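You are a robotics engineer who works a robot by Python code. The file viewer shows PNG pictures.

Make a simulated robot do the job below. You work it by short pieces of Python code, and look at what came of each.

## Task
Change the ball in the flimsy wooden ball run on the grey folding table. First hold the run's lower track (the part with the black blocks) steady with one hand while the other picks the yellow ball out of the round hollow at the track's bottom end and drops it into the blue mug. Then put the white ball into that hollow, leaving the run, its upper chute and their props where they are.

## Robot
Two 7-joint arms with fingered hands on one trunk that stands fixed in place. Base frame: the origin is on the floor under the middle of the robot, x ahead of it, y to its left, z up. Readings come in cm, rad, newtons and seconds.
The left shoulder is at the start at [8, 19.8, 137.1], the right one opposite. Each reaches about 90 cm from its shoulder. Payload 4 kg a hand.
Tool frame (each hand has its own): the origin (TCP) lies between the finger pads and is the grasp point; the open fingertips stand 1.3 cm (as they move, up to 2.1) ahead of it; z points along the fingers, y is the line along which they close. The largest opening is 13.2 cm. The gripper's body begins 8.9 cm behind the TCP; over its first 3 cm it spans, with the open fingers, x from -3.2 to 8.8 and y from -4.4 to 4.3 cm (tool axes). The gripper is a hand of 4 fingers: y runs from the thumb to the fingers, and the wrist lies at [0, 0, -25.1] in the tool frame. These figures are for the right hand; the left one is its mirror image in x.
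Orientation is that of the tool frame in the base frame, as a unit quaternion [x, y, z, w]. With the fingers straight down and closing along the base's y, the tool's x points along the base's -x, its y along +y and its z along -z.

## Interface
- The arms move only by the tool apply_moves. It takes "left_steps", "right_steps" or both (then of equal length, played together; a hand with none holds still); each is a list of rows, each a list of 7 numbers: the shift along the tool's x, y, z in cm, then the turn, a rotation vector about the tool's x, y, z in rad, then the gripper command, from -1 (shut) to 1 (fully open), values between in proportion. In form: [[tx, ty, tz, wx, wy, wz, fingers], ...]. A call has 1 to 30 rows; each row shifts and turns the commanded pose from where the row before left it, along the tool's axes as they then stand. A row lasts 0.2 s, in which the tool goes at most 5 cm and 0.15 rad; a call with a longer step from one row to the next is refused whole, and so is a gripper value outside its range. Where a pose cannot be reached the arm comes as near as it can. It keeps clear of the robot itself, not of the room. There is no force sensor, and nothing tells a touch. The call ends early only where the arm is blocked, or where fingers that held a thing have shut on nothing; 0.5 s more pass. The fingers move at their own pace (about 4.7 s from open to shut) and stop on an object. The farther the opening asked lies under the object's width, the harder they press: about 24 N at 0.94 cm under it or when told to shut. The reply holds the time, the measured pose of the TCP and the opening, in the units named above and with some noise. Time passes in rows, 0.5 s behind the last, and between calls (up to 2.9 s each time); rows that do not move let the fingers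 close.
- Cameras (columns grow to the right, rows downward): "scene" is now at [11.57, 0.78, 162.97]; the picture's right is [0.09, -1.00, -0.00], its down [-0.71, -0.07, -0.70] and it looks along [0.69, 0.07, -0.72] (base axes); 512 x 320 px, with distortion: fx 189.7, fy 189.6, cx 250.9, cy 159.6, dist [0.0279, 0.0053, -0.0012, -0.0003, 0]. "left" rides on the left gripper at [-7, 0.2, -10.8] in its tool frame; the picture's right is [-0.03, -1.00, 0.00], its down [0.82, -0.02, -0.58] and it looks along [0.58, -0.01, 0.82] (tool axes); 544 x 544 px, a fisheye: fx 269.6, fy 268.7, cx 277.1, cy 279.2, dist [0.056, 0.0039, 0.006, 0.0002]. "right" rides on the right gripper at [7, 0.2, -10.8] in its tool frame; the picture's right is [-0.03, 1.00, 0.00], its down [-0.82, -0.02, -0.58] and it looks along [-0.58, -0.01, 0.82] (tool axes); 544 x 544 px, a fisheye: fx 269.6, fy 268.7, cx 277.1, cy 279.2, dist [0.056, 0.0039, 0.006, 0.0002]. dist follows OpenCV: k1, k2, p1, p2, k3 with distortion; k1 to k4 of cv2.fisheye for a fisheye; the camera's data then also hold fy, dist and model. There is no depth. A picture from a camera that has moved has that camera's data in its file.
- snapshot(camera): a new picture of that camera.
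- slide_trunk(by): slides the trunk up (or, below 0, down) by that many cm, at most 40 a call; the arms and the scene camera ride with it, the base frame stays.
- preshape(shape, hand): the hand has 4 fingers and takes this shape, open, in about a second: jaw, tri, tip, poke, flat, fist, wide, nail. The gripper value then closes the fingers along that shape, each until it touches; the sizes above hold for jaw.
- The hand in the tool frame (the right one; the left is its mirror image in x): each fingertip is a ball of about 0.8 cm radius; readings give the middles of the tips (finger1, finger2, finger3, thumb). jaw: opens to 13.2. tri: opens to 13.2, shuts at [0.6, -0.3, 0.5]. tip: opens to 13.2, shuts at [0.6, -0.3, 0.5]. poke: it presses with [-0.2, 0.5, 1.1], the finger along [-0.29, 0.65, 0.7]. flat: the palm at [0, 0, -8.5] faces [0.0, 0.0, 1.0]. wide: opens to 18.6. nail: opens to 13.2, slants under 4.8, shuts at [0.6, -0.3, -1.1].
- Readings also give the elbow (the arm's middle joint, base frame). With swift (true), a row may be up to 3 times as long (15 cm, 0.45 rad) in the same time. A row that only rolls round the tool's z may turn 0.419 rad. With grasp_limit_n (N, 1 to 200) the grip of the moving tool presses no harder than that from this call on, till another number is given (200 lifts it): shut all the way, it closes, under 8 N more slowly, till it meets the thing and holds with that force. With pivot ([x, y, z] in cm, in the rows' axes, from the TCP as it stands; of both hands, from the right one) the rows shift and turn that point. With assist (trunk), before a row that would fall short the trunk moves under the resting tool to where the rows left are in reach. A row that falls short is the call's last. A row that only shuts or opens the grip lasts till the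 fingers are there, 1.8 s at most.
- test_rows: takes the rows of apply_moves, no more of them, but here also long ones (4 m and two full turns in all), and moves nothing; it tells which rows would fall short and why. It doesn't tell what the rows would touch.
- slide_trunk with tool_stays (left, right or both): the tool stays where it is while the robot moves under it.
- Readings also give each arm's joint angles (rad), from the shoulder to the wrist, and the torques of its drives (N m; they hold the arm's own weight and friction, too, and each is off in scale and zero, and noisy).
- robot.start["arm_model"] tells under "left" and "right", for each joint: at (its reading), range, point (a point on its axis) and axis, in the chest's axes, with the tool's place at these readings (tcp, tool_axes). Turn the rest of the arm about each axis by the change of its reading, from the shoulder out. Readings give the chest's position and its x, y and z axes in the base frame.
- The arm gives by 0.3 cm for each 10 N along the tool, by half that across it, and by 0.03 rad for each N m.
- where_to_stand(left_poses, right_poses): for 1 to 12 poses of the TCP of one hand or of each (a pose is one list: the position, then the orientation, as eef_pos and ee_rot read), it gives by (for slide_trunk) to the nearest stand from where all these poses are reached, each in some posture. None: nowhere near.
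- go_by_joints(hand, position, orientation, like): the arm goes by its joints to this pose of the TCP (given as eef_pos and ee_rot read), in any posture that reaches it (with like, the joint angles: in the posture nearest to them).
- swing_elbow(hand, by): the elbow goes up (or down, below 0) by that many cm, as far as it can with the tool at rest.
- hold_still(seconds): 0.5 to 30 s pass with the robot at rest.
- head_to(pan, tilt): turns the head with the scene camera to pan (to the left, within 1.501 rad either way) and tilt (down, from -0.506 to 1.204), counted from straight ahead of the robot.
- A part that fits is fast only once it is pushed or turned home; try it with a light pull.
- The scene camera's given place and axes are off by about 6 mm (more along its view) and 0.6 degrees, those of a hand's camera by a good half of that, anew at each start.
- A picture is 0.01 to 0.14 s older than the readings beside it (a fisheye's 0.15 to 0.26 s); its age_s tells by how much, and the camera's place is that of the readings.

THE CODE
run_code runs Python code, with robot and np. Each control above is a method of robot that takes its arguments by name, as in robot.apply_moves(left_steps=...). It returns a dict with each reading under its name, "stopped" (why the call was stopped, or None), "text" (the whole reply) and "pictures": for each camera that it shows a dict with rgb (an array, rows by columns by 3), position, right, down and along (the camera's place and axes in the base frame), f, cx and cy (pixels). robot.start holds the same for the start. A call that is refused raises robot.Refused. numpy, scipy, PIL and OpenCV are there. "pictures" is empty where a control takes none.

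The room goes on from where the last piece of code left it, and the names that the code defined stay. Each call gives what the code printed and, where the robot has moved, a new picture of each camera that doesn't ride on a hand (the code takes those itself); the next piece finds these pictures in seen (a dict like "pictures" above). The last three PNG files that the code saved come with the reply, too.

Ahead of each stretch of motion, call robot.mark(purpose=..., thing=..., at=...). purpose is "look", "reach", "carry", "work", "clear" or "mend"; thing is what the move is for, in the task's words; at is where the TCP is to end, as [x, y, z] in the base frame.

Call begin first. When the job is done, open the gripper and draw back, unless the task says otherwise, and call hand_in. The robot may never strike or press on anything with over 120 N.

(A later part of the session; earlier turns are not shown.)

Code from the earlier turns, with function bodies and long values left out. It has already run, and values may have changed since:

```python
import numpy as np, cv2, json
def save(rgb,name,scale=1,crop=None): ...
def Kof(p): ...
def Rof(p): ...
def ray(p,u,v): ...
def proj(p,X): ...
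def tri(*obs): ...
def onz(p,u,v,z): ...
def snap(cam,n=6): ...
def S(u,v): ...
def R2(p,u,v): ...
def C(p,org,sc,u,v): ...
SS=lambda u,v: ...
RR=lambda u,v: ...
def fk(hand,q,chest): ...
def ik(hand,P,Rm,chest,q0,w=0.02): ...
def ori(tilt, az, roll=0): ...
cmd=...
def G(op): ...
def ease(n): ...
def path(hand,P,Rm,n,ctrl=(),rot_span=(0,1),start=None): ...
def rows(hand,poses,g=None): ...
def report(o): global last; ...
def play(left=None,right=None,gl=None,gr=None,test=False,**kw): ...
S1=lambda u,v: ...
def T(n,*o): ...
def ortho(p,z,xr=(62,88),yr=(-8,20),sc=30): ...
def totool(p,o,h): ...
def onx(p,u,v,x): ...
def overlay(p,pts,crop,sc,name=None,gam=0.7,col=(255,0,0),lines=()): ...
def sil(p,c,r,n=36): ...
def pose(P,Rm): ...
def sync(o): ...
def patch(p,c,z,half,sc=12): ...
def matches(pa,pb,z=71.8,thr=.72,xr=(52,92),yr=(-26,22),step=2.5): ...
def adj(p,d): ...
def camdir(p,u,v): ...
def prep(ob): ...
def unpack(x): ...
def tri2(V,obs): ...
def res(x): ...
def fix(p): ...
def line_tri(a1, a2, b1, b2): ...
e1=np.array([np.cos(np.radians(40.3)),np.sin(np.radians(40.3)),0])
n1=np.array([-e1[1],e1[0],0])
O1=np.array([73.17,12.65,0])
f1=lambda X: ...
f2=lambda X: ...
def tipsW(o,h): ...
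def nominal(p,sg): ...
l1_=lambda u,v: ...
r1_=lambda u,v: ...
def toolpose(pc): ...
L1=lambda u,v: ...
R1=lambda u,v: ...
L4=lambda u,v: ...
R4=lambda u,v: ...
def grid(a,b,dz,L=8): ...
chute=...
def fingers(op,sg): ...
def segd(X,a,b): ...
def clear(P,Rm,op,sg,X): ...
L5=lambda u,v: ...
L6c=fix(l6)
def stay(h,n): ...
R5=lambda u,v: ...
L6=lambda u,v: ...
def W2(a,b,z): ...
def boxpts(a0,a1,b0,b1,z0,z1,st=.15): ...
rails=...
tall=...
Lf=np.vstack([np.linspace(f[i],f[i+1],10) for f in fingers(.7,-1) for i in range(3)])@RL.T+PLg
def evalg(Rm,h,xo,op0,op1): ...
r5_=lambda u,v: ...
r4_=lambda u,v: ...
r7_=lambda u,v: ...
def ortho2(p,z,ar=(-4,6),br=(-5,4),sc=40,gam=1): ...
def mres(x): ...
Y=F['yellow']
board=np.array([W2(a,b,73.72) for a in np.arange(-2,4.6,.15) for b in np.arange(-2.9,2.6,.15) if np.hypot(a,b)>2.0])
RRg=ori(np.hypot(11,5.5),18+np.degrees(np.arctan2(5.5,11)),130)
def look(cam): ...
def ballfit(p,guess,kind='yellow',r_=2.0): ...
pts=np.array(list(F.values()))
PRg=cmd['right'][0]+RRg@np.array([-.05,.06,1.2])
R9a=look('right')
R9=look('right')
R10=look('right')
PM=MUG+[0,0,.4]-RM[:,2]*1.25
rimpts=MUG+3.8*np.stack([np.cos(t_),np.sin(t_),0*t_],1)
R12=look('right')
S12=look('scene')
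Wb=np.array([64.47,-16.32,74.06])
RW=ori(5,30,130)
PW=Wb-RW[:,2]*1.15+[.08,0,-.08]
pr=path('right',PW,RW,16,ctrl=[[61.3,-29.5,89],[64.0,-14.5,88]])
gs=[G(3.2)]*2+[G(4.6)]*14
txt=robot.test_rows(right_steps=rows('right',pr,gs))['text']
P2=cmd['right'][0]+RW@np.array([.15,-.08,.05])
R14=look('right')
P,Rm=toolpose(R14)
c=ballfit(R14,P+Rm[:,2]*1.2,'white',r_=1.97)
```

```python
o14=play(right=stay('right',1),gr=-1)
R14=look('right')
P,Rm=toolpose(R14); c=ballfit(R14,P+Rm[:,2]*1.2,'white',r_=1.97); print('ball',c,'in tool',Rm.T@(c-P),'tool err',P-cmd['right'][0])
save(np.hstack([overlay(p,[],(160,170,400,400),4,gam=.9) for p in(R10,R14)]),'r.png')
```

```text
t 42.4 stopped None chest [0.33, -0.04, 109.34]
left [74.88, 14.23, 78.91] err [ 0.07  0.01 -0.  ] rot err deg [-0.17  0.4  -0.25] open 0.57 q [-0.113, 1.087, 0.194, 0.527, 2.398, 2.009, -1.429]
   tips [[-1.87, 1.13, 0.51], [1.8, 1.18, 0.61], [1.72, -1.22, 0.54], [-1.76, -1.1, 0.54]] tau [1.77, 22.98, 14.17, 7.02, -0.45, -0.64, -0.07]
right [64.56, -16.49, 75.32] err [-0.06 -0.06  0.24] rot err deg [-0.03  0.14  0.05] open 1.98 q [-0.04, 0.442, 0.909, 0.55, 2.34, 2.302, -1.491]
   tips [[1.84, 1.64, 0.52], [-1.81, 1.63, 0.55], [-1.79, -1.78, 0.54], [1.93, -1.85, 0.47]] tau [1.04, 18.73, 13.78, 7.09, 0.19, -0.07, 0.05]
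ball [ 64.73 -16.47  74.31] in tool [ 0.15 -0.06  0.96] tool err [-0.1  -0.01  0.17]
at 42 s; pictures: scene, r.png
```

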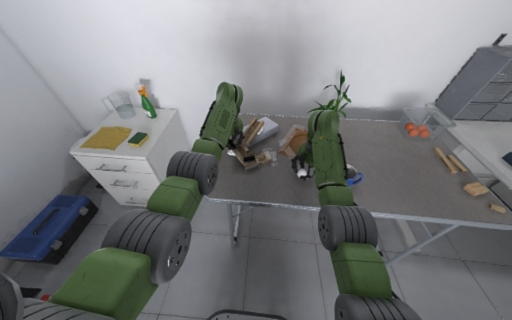

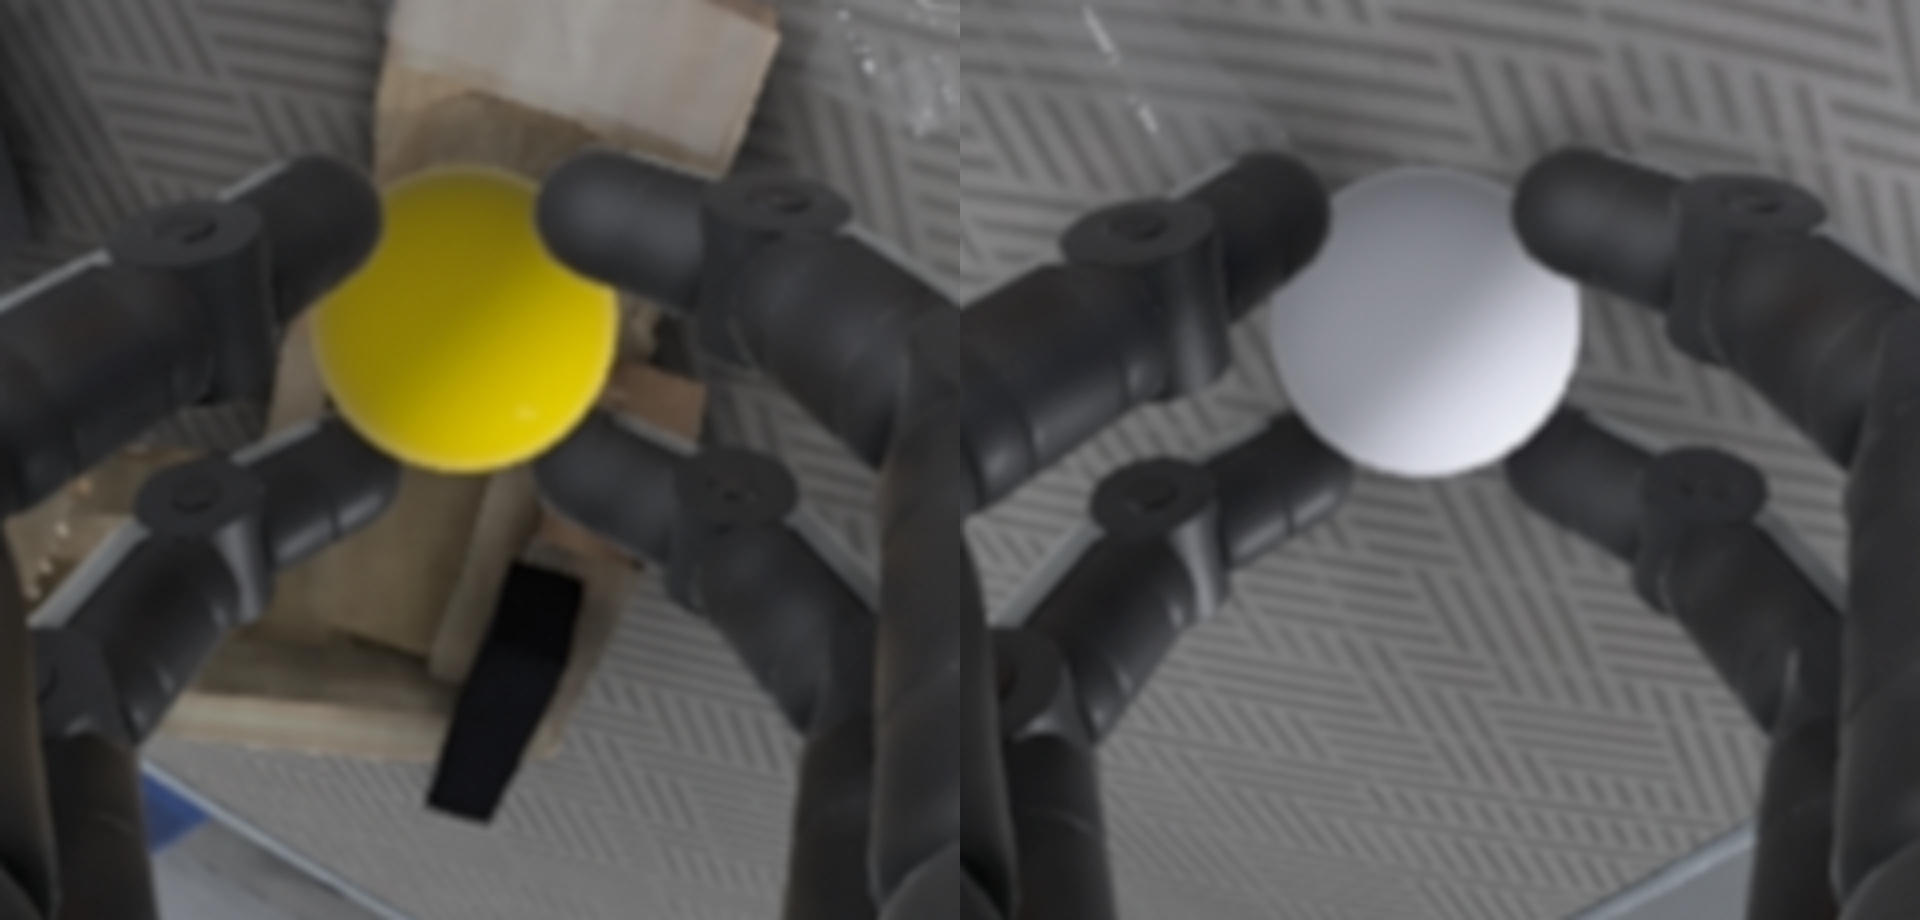

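```python
Pend=PRg+[0,0,.8]
pr=path('right',Pend,RRg,18,ctrl=[[64.8,-16,84],[72.9,.2,84.5]],rot_span=(0.05,.7))
allp=np.vstack([board,rails,tall])
print([(min(clear(P,Rm,1.9,1,X).min() for X in(chute,allp,rimpts,Lf)).round(1).item(),(np.linalg.norm(allp-P-Rm[:,2]*1.1,axis=1).min()-2).round(1).item()) for P,Rm in pr])
txt=robot.test_rows(right_steps=rows('right',pr))['text']; print(txt)
if 'every row is in reach' in txt:
    robot.mark(purpose='carry',thing="the white ball (into the round hollow)",at=[float(x) for x in PRg.round(1)])
    o15=play(right=pr)
    R15=look('right')
    P,Rm=toolpose(R15); c=ballfit(R15,P+Rm[:,2]*1.1,'white',r_=2); print('ball',c,'in tool',Rm.T@(c-P),'tool err',P-cmd['right'][0])
    save(np.hstack([overlay(p,pts,(160,150,400,400),4,gam=.8) for p in(R9,R15)]),'r.png')
```

```text
[(5.1, 12.2), (5.0, 12.2), (5.0, 12.1), (5.4, 11.7), (6.3, 11.2), (7.8, 10.3), (9.4, 9.2), (8.7, 8.0), (8.0, 6.7), (7.1, 5.7), (5.5, 4.8), (4.1, 4.1), (3.1, 3.1), (2.5, 2.2), (1.9, 1.3), (1.1, 0.7), (0.6, 0.4), (0.5, 0.3)]
every row is in reach
right fingertips at the last pose, as now bent (base frame): [[72.8, -1.5, 75.5], [70.5, 1.3, 75.6], [73.0, 3.4, 76.3], [75.4, 0.6, 76.3]]
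t 47.1 stopped None chest [0.42, 0.15, 109.34]
left [74.89, 14.24, 78.9] err [ 0.08  0.02 -0.01] rot err deg [-0.17  0.4  -0.25] open 0.58 q [-0.113, 1.086, 0.195, 0.529, 2.396, 2.011, -1.431]
   tips [[-1.87, 1.13, 0.51], [1.8, 1.18, 0.61], [1.72, -1.22, 0.54], [-1.71, -1.21, 0.57]] tau [2.23, 23.06, 14.3, 6.93, -0.63, -0.8, -0.03]
right [72.83, 0.91, 76.4] err [-0.01 -0.    0.02] rot err deg [ 0.1   0.02 -0.13] open 2.13 q [-0.272, 1.108, 0.185, 0.41, 2.67, 1.831, -0.997]
   tips [[1.85, 1.63, 0.57], [-1.81, 1.63, 0.55], [-1.79, -1.78, 0.54], [1.93, -1.84, 0.34]] tau [0.8, 24.3, 14.24, 7.57, 0.27, -0.12, 0.01]
ball [73.15  1.02 75.38] in tool [ 0.07 -0.09  1.09] tool err [ 0.03 -0.06  0.05]
at 47 s; pictures: scene, r.png
```

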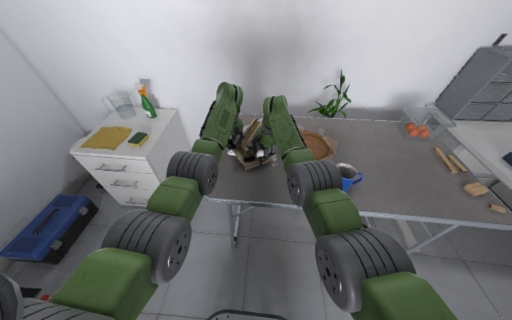

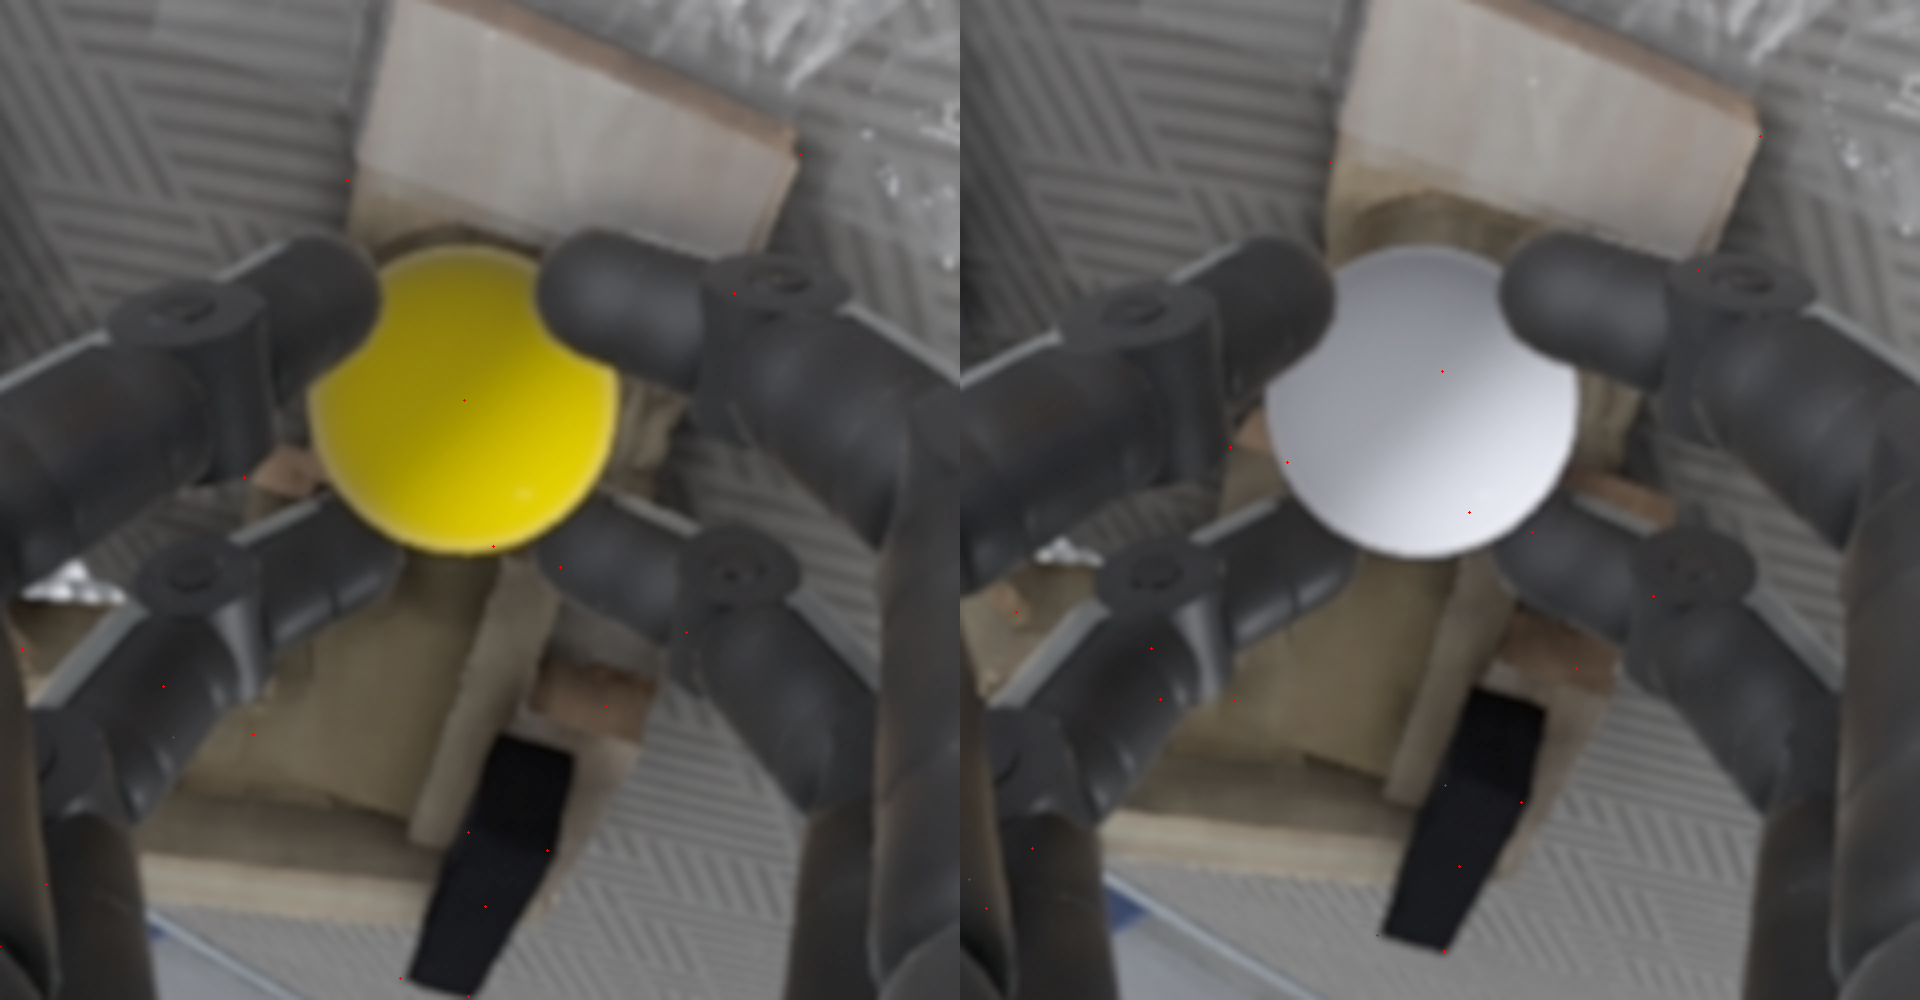

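```python
o=play(right=path('right',PRg+[-.05,0,0],RRg,3))
robot.mark(purpose='clear',thing="the white ball (let go in the hollow)",at=[float(x) for x in PRg.round(1)])
o16=play(right=stay('right',1),gr=G(3.4))
R16=look('right'); L16=look('left')
P,Rm=toolpose(R16); c=ballfit(R16,Y,'white',r_=2); print('ball',c,'in tool',Rm.T@(c-P),'tool err',P-cmd['right'][0])
save(np.hstack([overlay(p,[],(160,150,400,400),4,gam=.8) for p in(R9a,R16)]),'r.png')
save(np.hstack([overlay(p,[],(190,140,544,400),2.5,gam=.8) for p in(L6c,L16)]),'l.png')
```

```text
t 48.2 stopped None chest [0.42, 0.14, 109.34]
left [74.9, 14.24, 78.9] err [ 0.09  0.02 -0.01] rot err deg [-0.17  0.4  -0.25] open 0.58 q [-0.113, 1.086, 0.195, 0.529, 2.396, 2.011, -1.431]
   tips [[-1.87, 1.13, 0.51], [1.8, 1.18, 0.61], [1.72, -1.22, 0.54], [-1.71, -1.21, 0.57]] tau [2.32, 22.52, 14.55, 7.1, -0.63, -0.73, -0.05]
right [72.96, 0.92, 75.7] err [0.17 0.01 0.12] rot err deg [ 0.25  0.07 -0.11] open 2.12 q [-0.271, 1.119, 0.161, 0.407, 2.683, 1.805, -0.99]
   tips [[1.91, 1.76, 0.52], [-1.81, 1.63, 0.55], [-1.79, -1.78, 0.54], [1.93, -1.84, 0.34]] tau [-0.41, 23.93, 13.7, 6.87, 0.5, -0.1, 0.04]
t 49.6 stopped None chest [0.41, 0.15, 109.34]
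left [74.89, 14.25, 78.9] err [ 0.08  0.03 -0.01] rot err deg [-0.17  0.4  -0.25] open 0.58 q [-0.113, 1.086, 0.195, 0.529, 2.396, 2.011, -1.431]
   tips [[-1.87, 1.13, 0.51], [1.8, 1.18, 0.61], [1.72, -1.22, 0.54], [-1.71, -1.21, 0.57]] tau [2.48, 22.92, 14.22, 6.88, -0.68, -0.79, -0.02]
right [72.96, 0.96, 75.72] err [0.17 0.05 0.14] rot err deg [ 0.1   0.02 -0.13] open 3.52 q [-0.271, 1.117, 0.162, 0.407, 2.683, 1.805, -0.988]
   tips [[1.79, 2.44, 0.51], [-1.74, 2.48, 0.51], [-1.79, -2.52, 0.49], [1.91, -2.5, 0.48]] tau [0.65, 23.77, 13.82, 6.89, 0.21, -0.19, 0.04]
ball [73.14  1.   74.45] in tool [0.07 0.   1.29] tool err [ 0.11 -0.06  0.13]
at 50 s; pictures: scene, r.png, l.png
```

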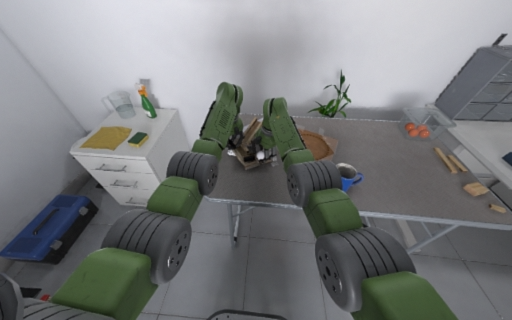

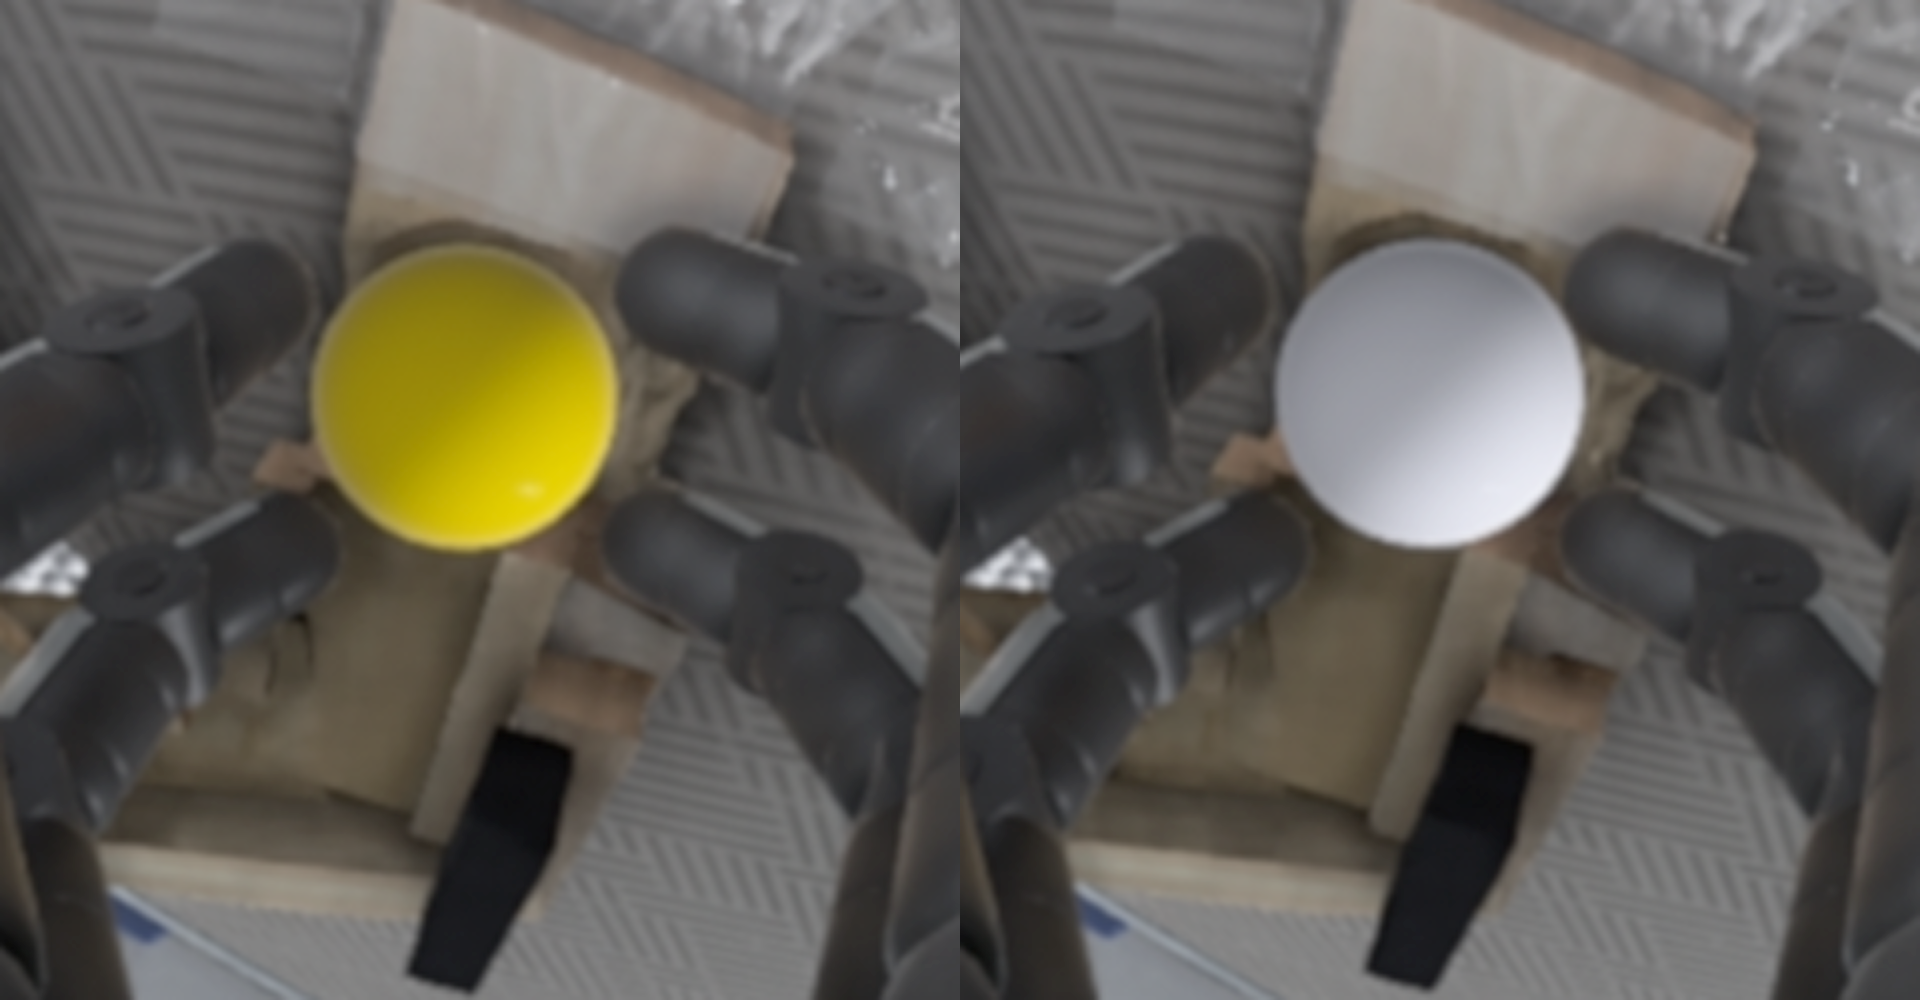

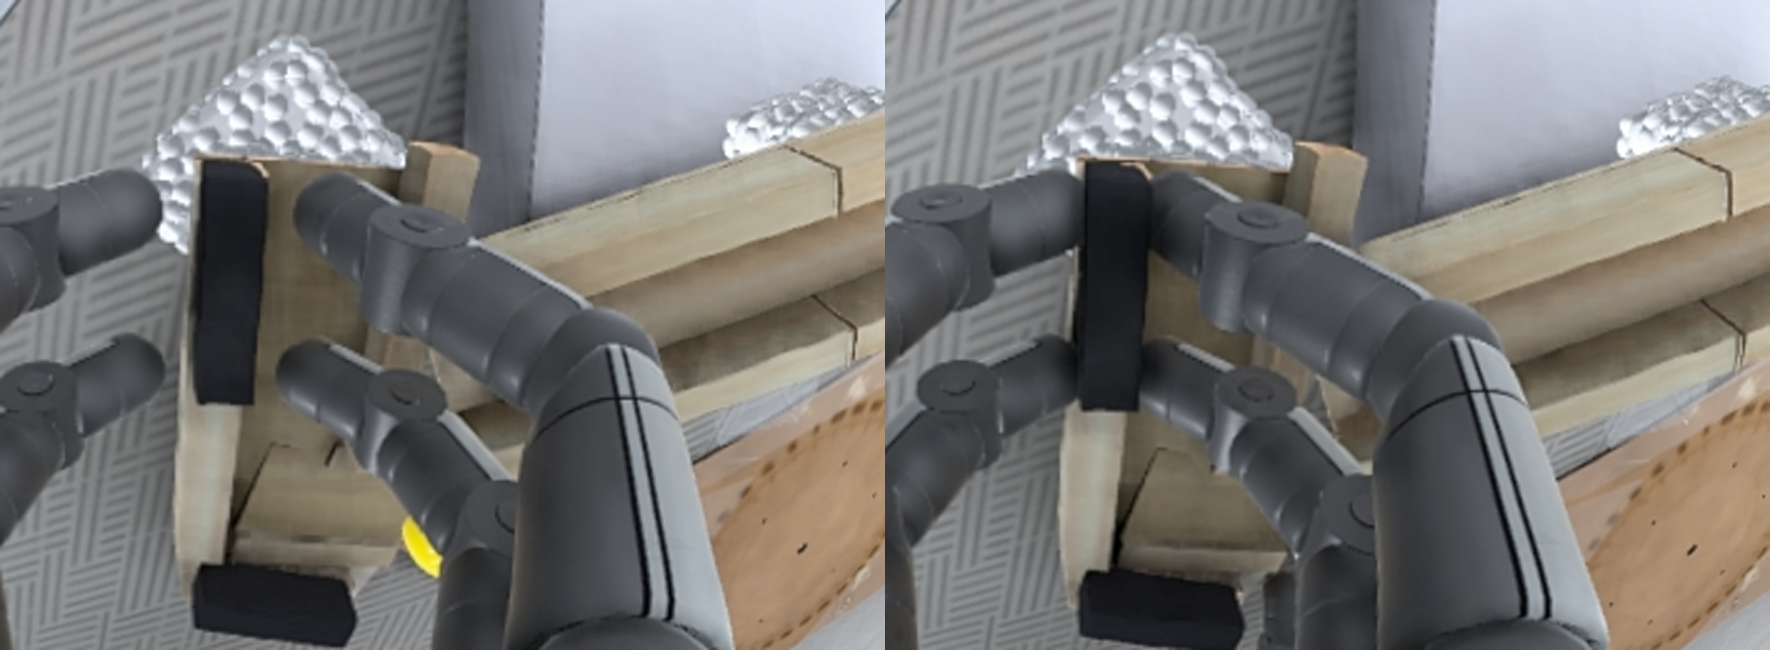

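```python
P0r=cmd['right'][0]; P0l=cmd['left'][0]
pr=path('right',[64,-11,91],ori(20,18,128),20,ctrl=[P0r+[-1.2,-1.5,11]],rot_span=(.2,1)); pr+= [pr[-1]]*3
pl=stay('left',7)+path('left',[65,19,92],ori(22,0,40),16,ctrl=[P0l+[-.5,0,10]],rot_span=(.25,1))
gr=[G(3.4) if P[2]<P0r[2]+5.5 else 1 for P,_ in pr]
gl=[-1]*3+[G(2.2) if P[2]<P0l[2]+4.5 else 1 for P,_ in pl[3:]]
b1pts=np.array([O1+e1*a+n1*b+[0,0,79+.11*a-h] for a in np.arange(0,4.9,.2) for b in(-.5,0,.55) for h in(0,.3,.6,.9)])
print([(clear(P,Rm,2.2,-1,chute).min().round(1).item(),clear(P,Rm,2.2,-1,b1pts).min().round(1).item()) for P,Rm in pl[6:15]])
print([(min(clear(P,Rm,3.5,1,X).min() for X in(chute,allp)).round(1).item(),(clear(P,Rm,3.5,1,Y[None]).min()-2).round(1).item()) for P,Rm in pr[:10]])
txt=robot.test_rows(left_steps=rows('left',pl,gl),right_steps=rows('right',pr,gr))['text']; print(txt)
if 'every row is in reach' in txt:
    robot.mark(purpose='clear',thing="the white ball and the run's lower track (both hands draw back)",at=[64,-11,91])
    o17=play(pl,pr,gl,gr)
    R17=look('right'); L17=look('left')
    print(ballfit(R17,Y,'white'),ballfit(L17,Y,'white'))
    overlay(L17,np.vstack([pts,sil(L17,Y,2)]),(0,0,544,544),2,'l.png',gam=.9)
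    _=overlay(R17,np.vstack([pts,sil(R17,Y,2)]),(0,0,544,544),2,'r.png',gam=.8)
```

```text
[(0.6, 0.5), (0.7, 0.5), (1.1, 0.4), (1.8, 0.6), (2.5, 1.4), (3.5, 2.6), (4.9, 3.9), (6.5, 5.4), (8.2, 6.8)]
[(0.1, 0.4), (0.5, 0.5), (0.9, 0.8), (1.7, 1.4), (2.5, 2.1), (3.0, 3.0), (3.8, 4.2), (4.8, 5.4), (6.0, 6.7), (7.3, 8.1)]
every row is in reach
left fingertips at the last pose, as now bent (base frame): [[65.9, 21.0, 91.8], [63.3, 18.8, 90.7], [64.7, 16.9, 91.3], [67.3, 19.2, 92.2]]
right fingertips at the last pose, as now bent (base frame): [[63.3, -13.9, 90.0], [61.2, -11.0, 89.5], [64.9, -8.0, 91.2], [67.1, -11.0, 91.6]]
t 55.2 stopped None chest [0.43, 0.08, 109.19]
left [65.14, 18.89, 91.91] err [ 0.14 -0.11 -0.09] rot err deg [0.15 0.34 0.04] open 13.06 q [-0.019, 0.398, 1.101, 0.864, 2.049, 2.621, -1.943]
   tips [[-1.8, 7.36, 0.58], [1.83, 7.4, 0.5], [1.83, -7.53, 0.52], [-1.8, -7.38, 0.47]] tau [0.5, 17.24, 12.79, 5.62, 0.05, -0.49, -0.03]
right [63.98, -10.95, 91.02] err [-0.02  0.05  0.02] rot err deg [ 0.14  0.18 -0.  ] open 13.17 q [-0.127, 0.356, 1.22, 0.719, 2.194, 2.543, -1.517]
   tips [[1.77, 7.46, 0.5], [-1.79, 7.37, 0.52], [-1.78, -7.4, 0.48], [1.77, -7.42, 0.42]] tau [0.41, 17.93, 13.25, 6.66, 0.22, -0.27, 0.1]
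[73.21  1.06 74.09] [73.28  1.17 74.83]
at 55 s; pictures: scene, l.png, r.png
```

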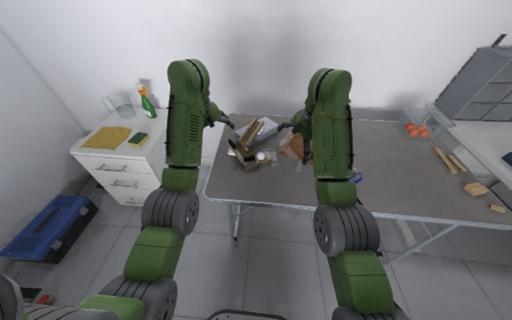

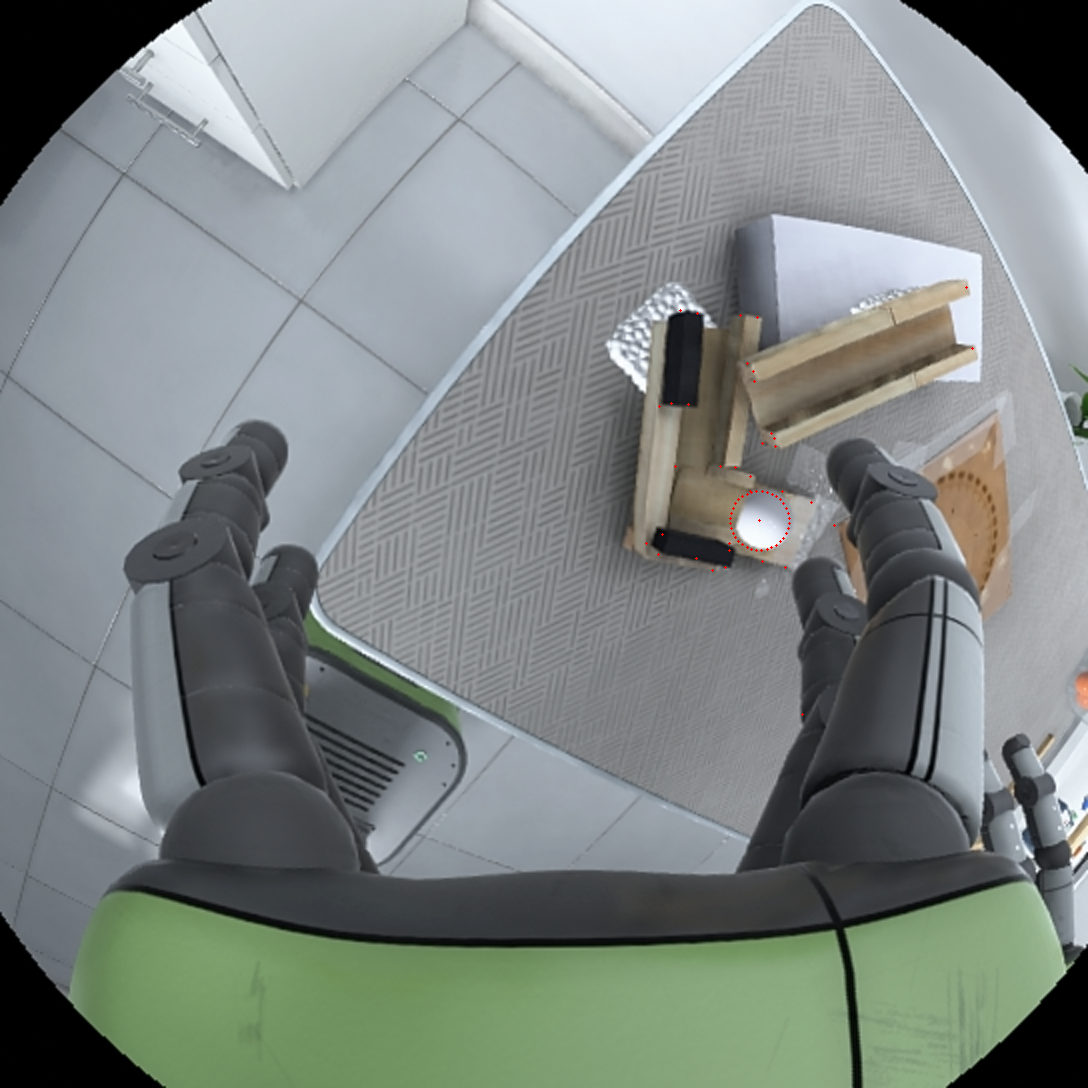

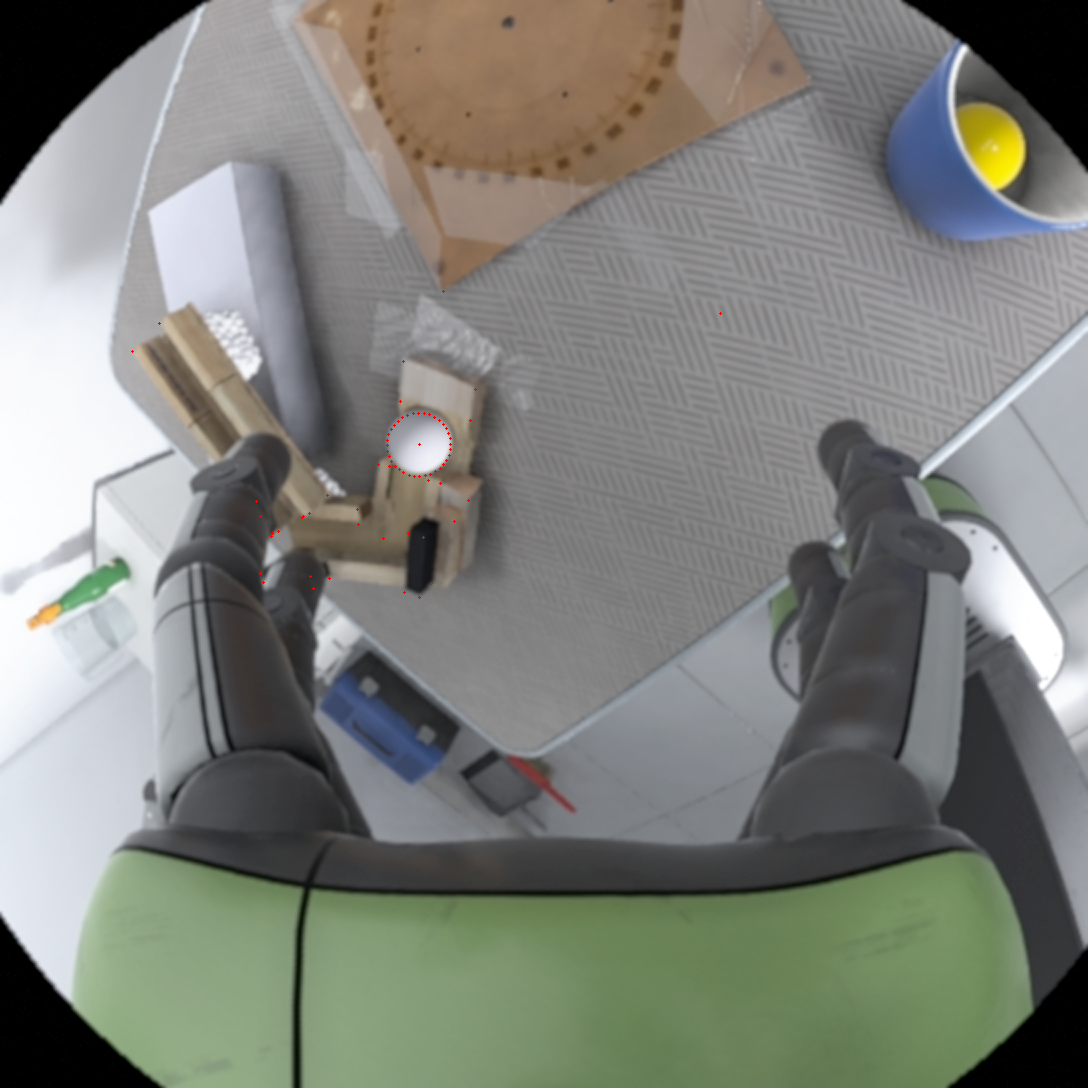

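Request:
hand_in()

```text
Handed in.
```

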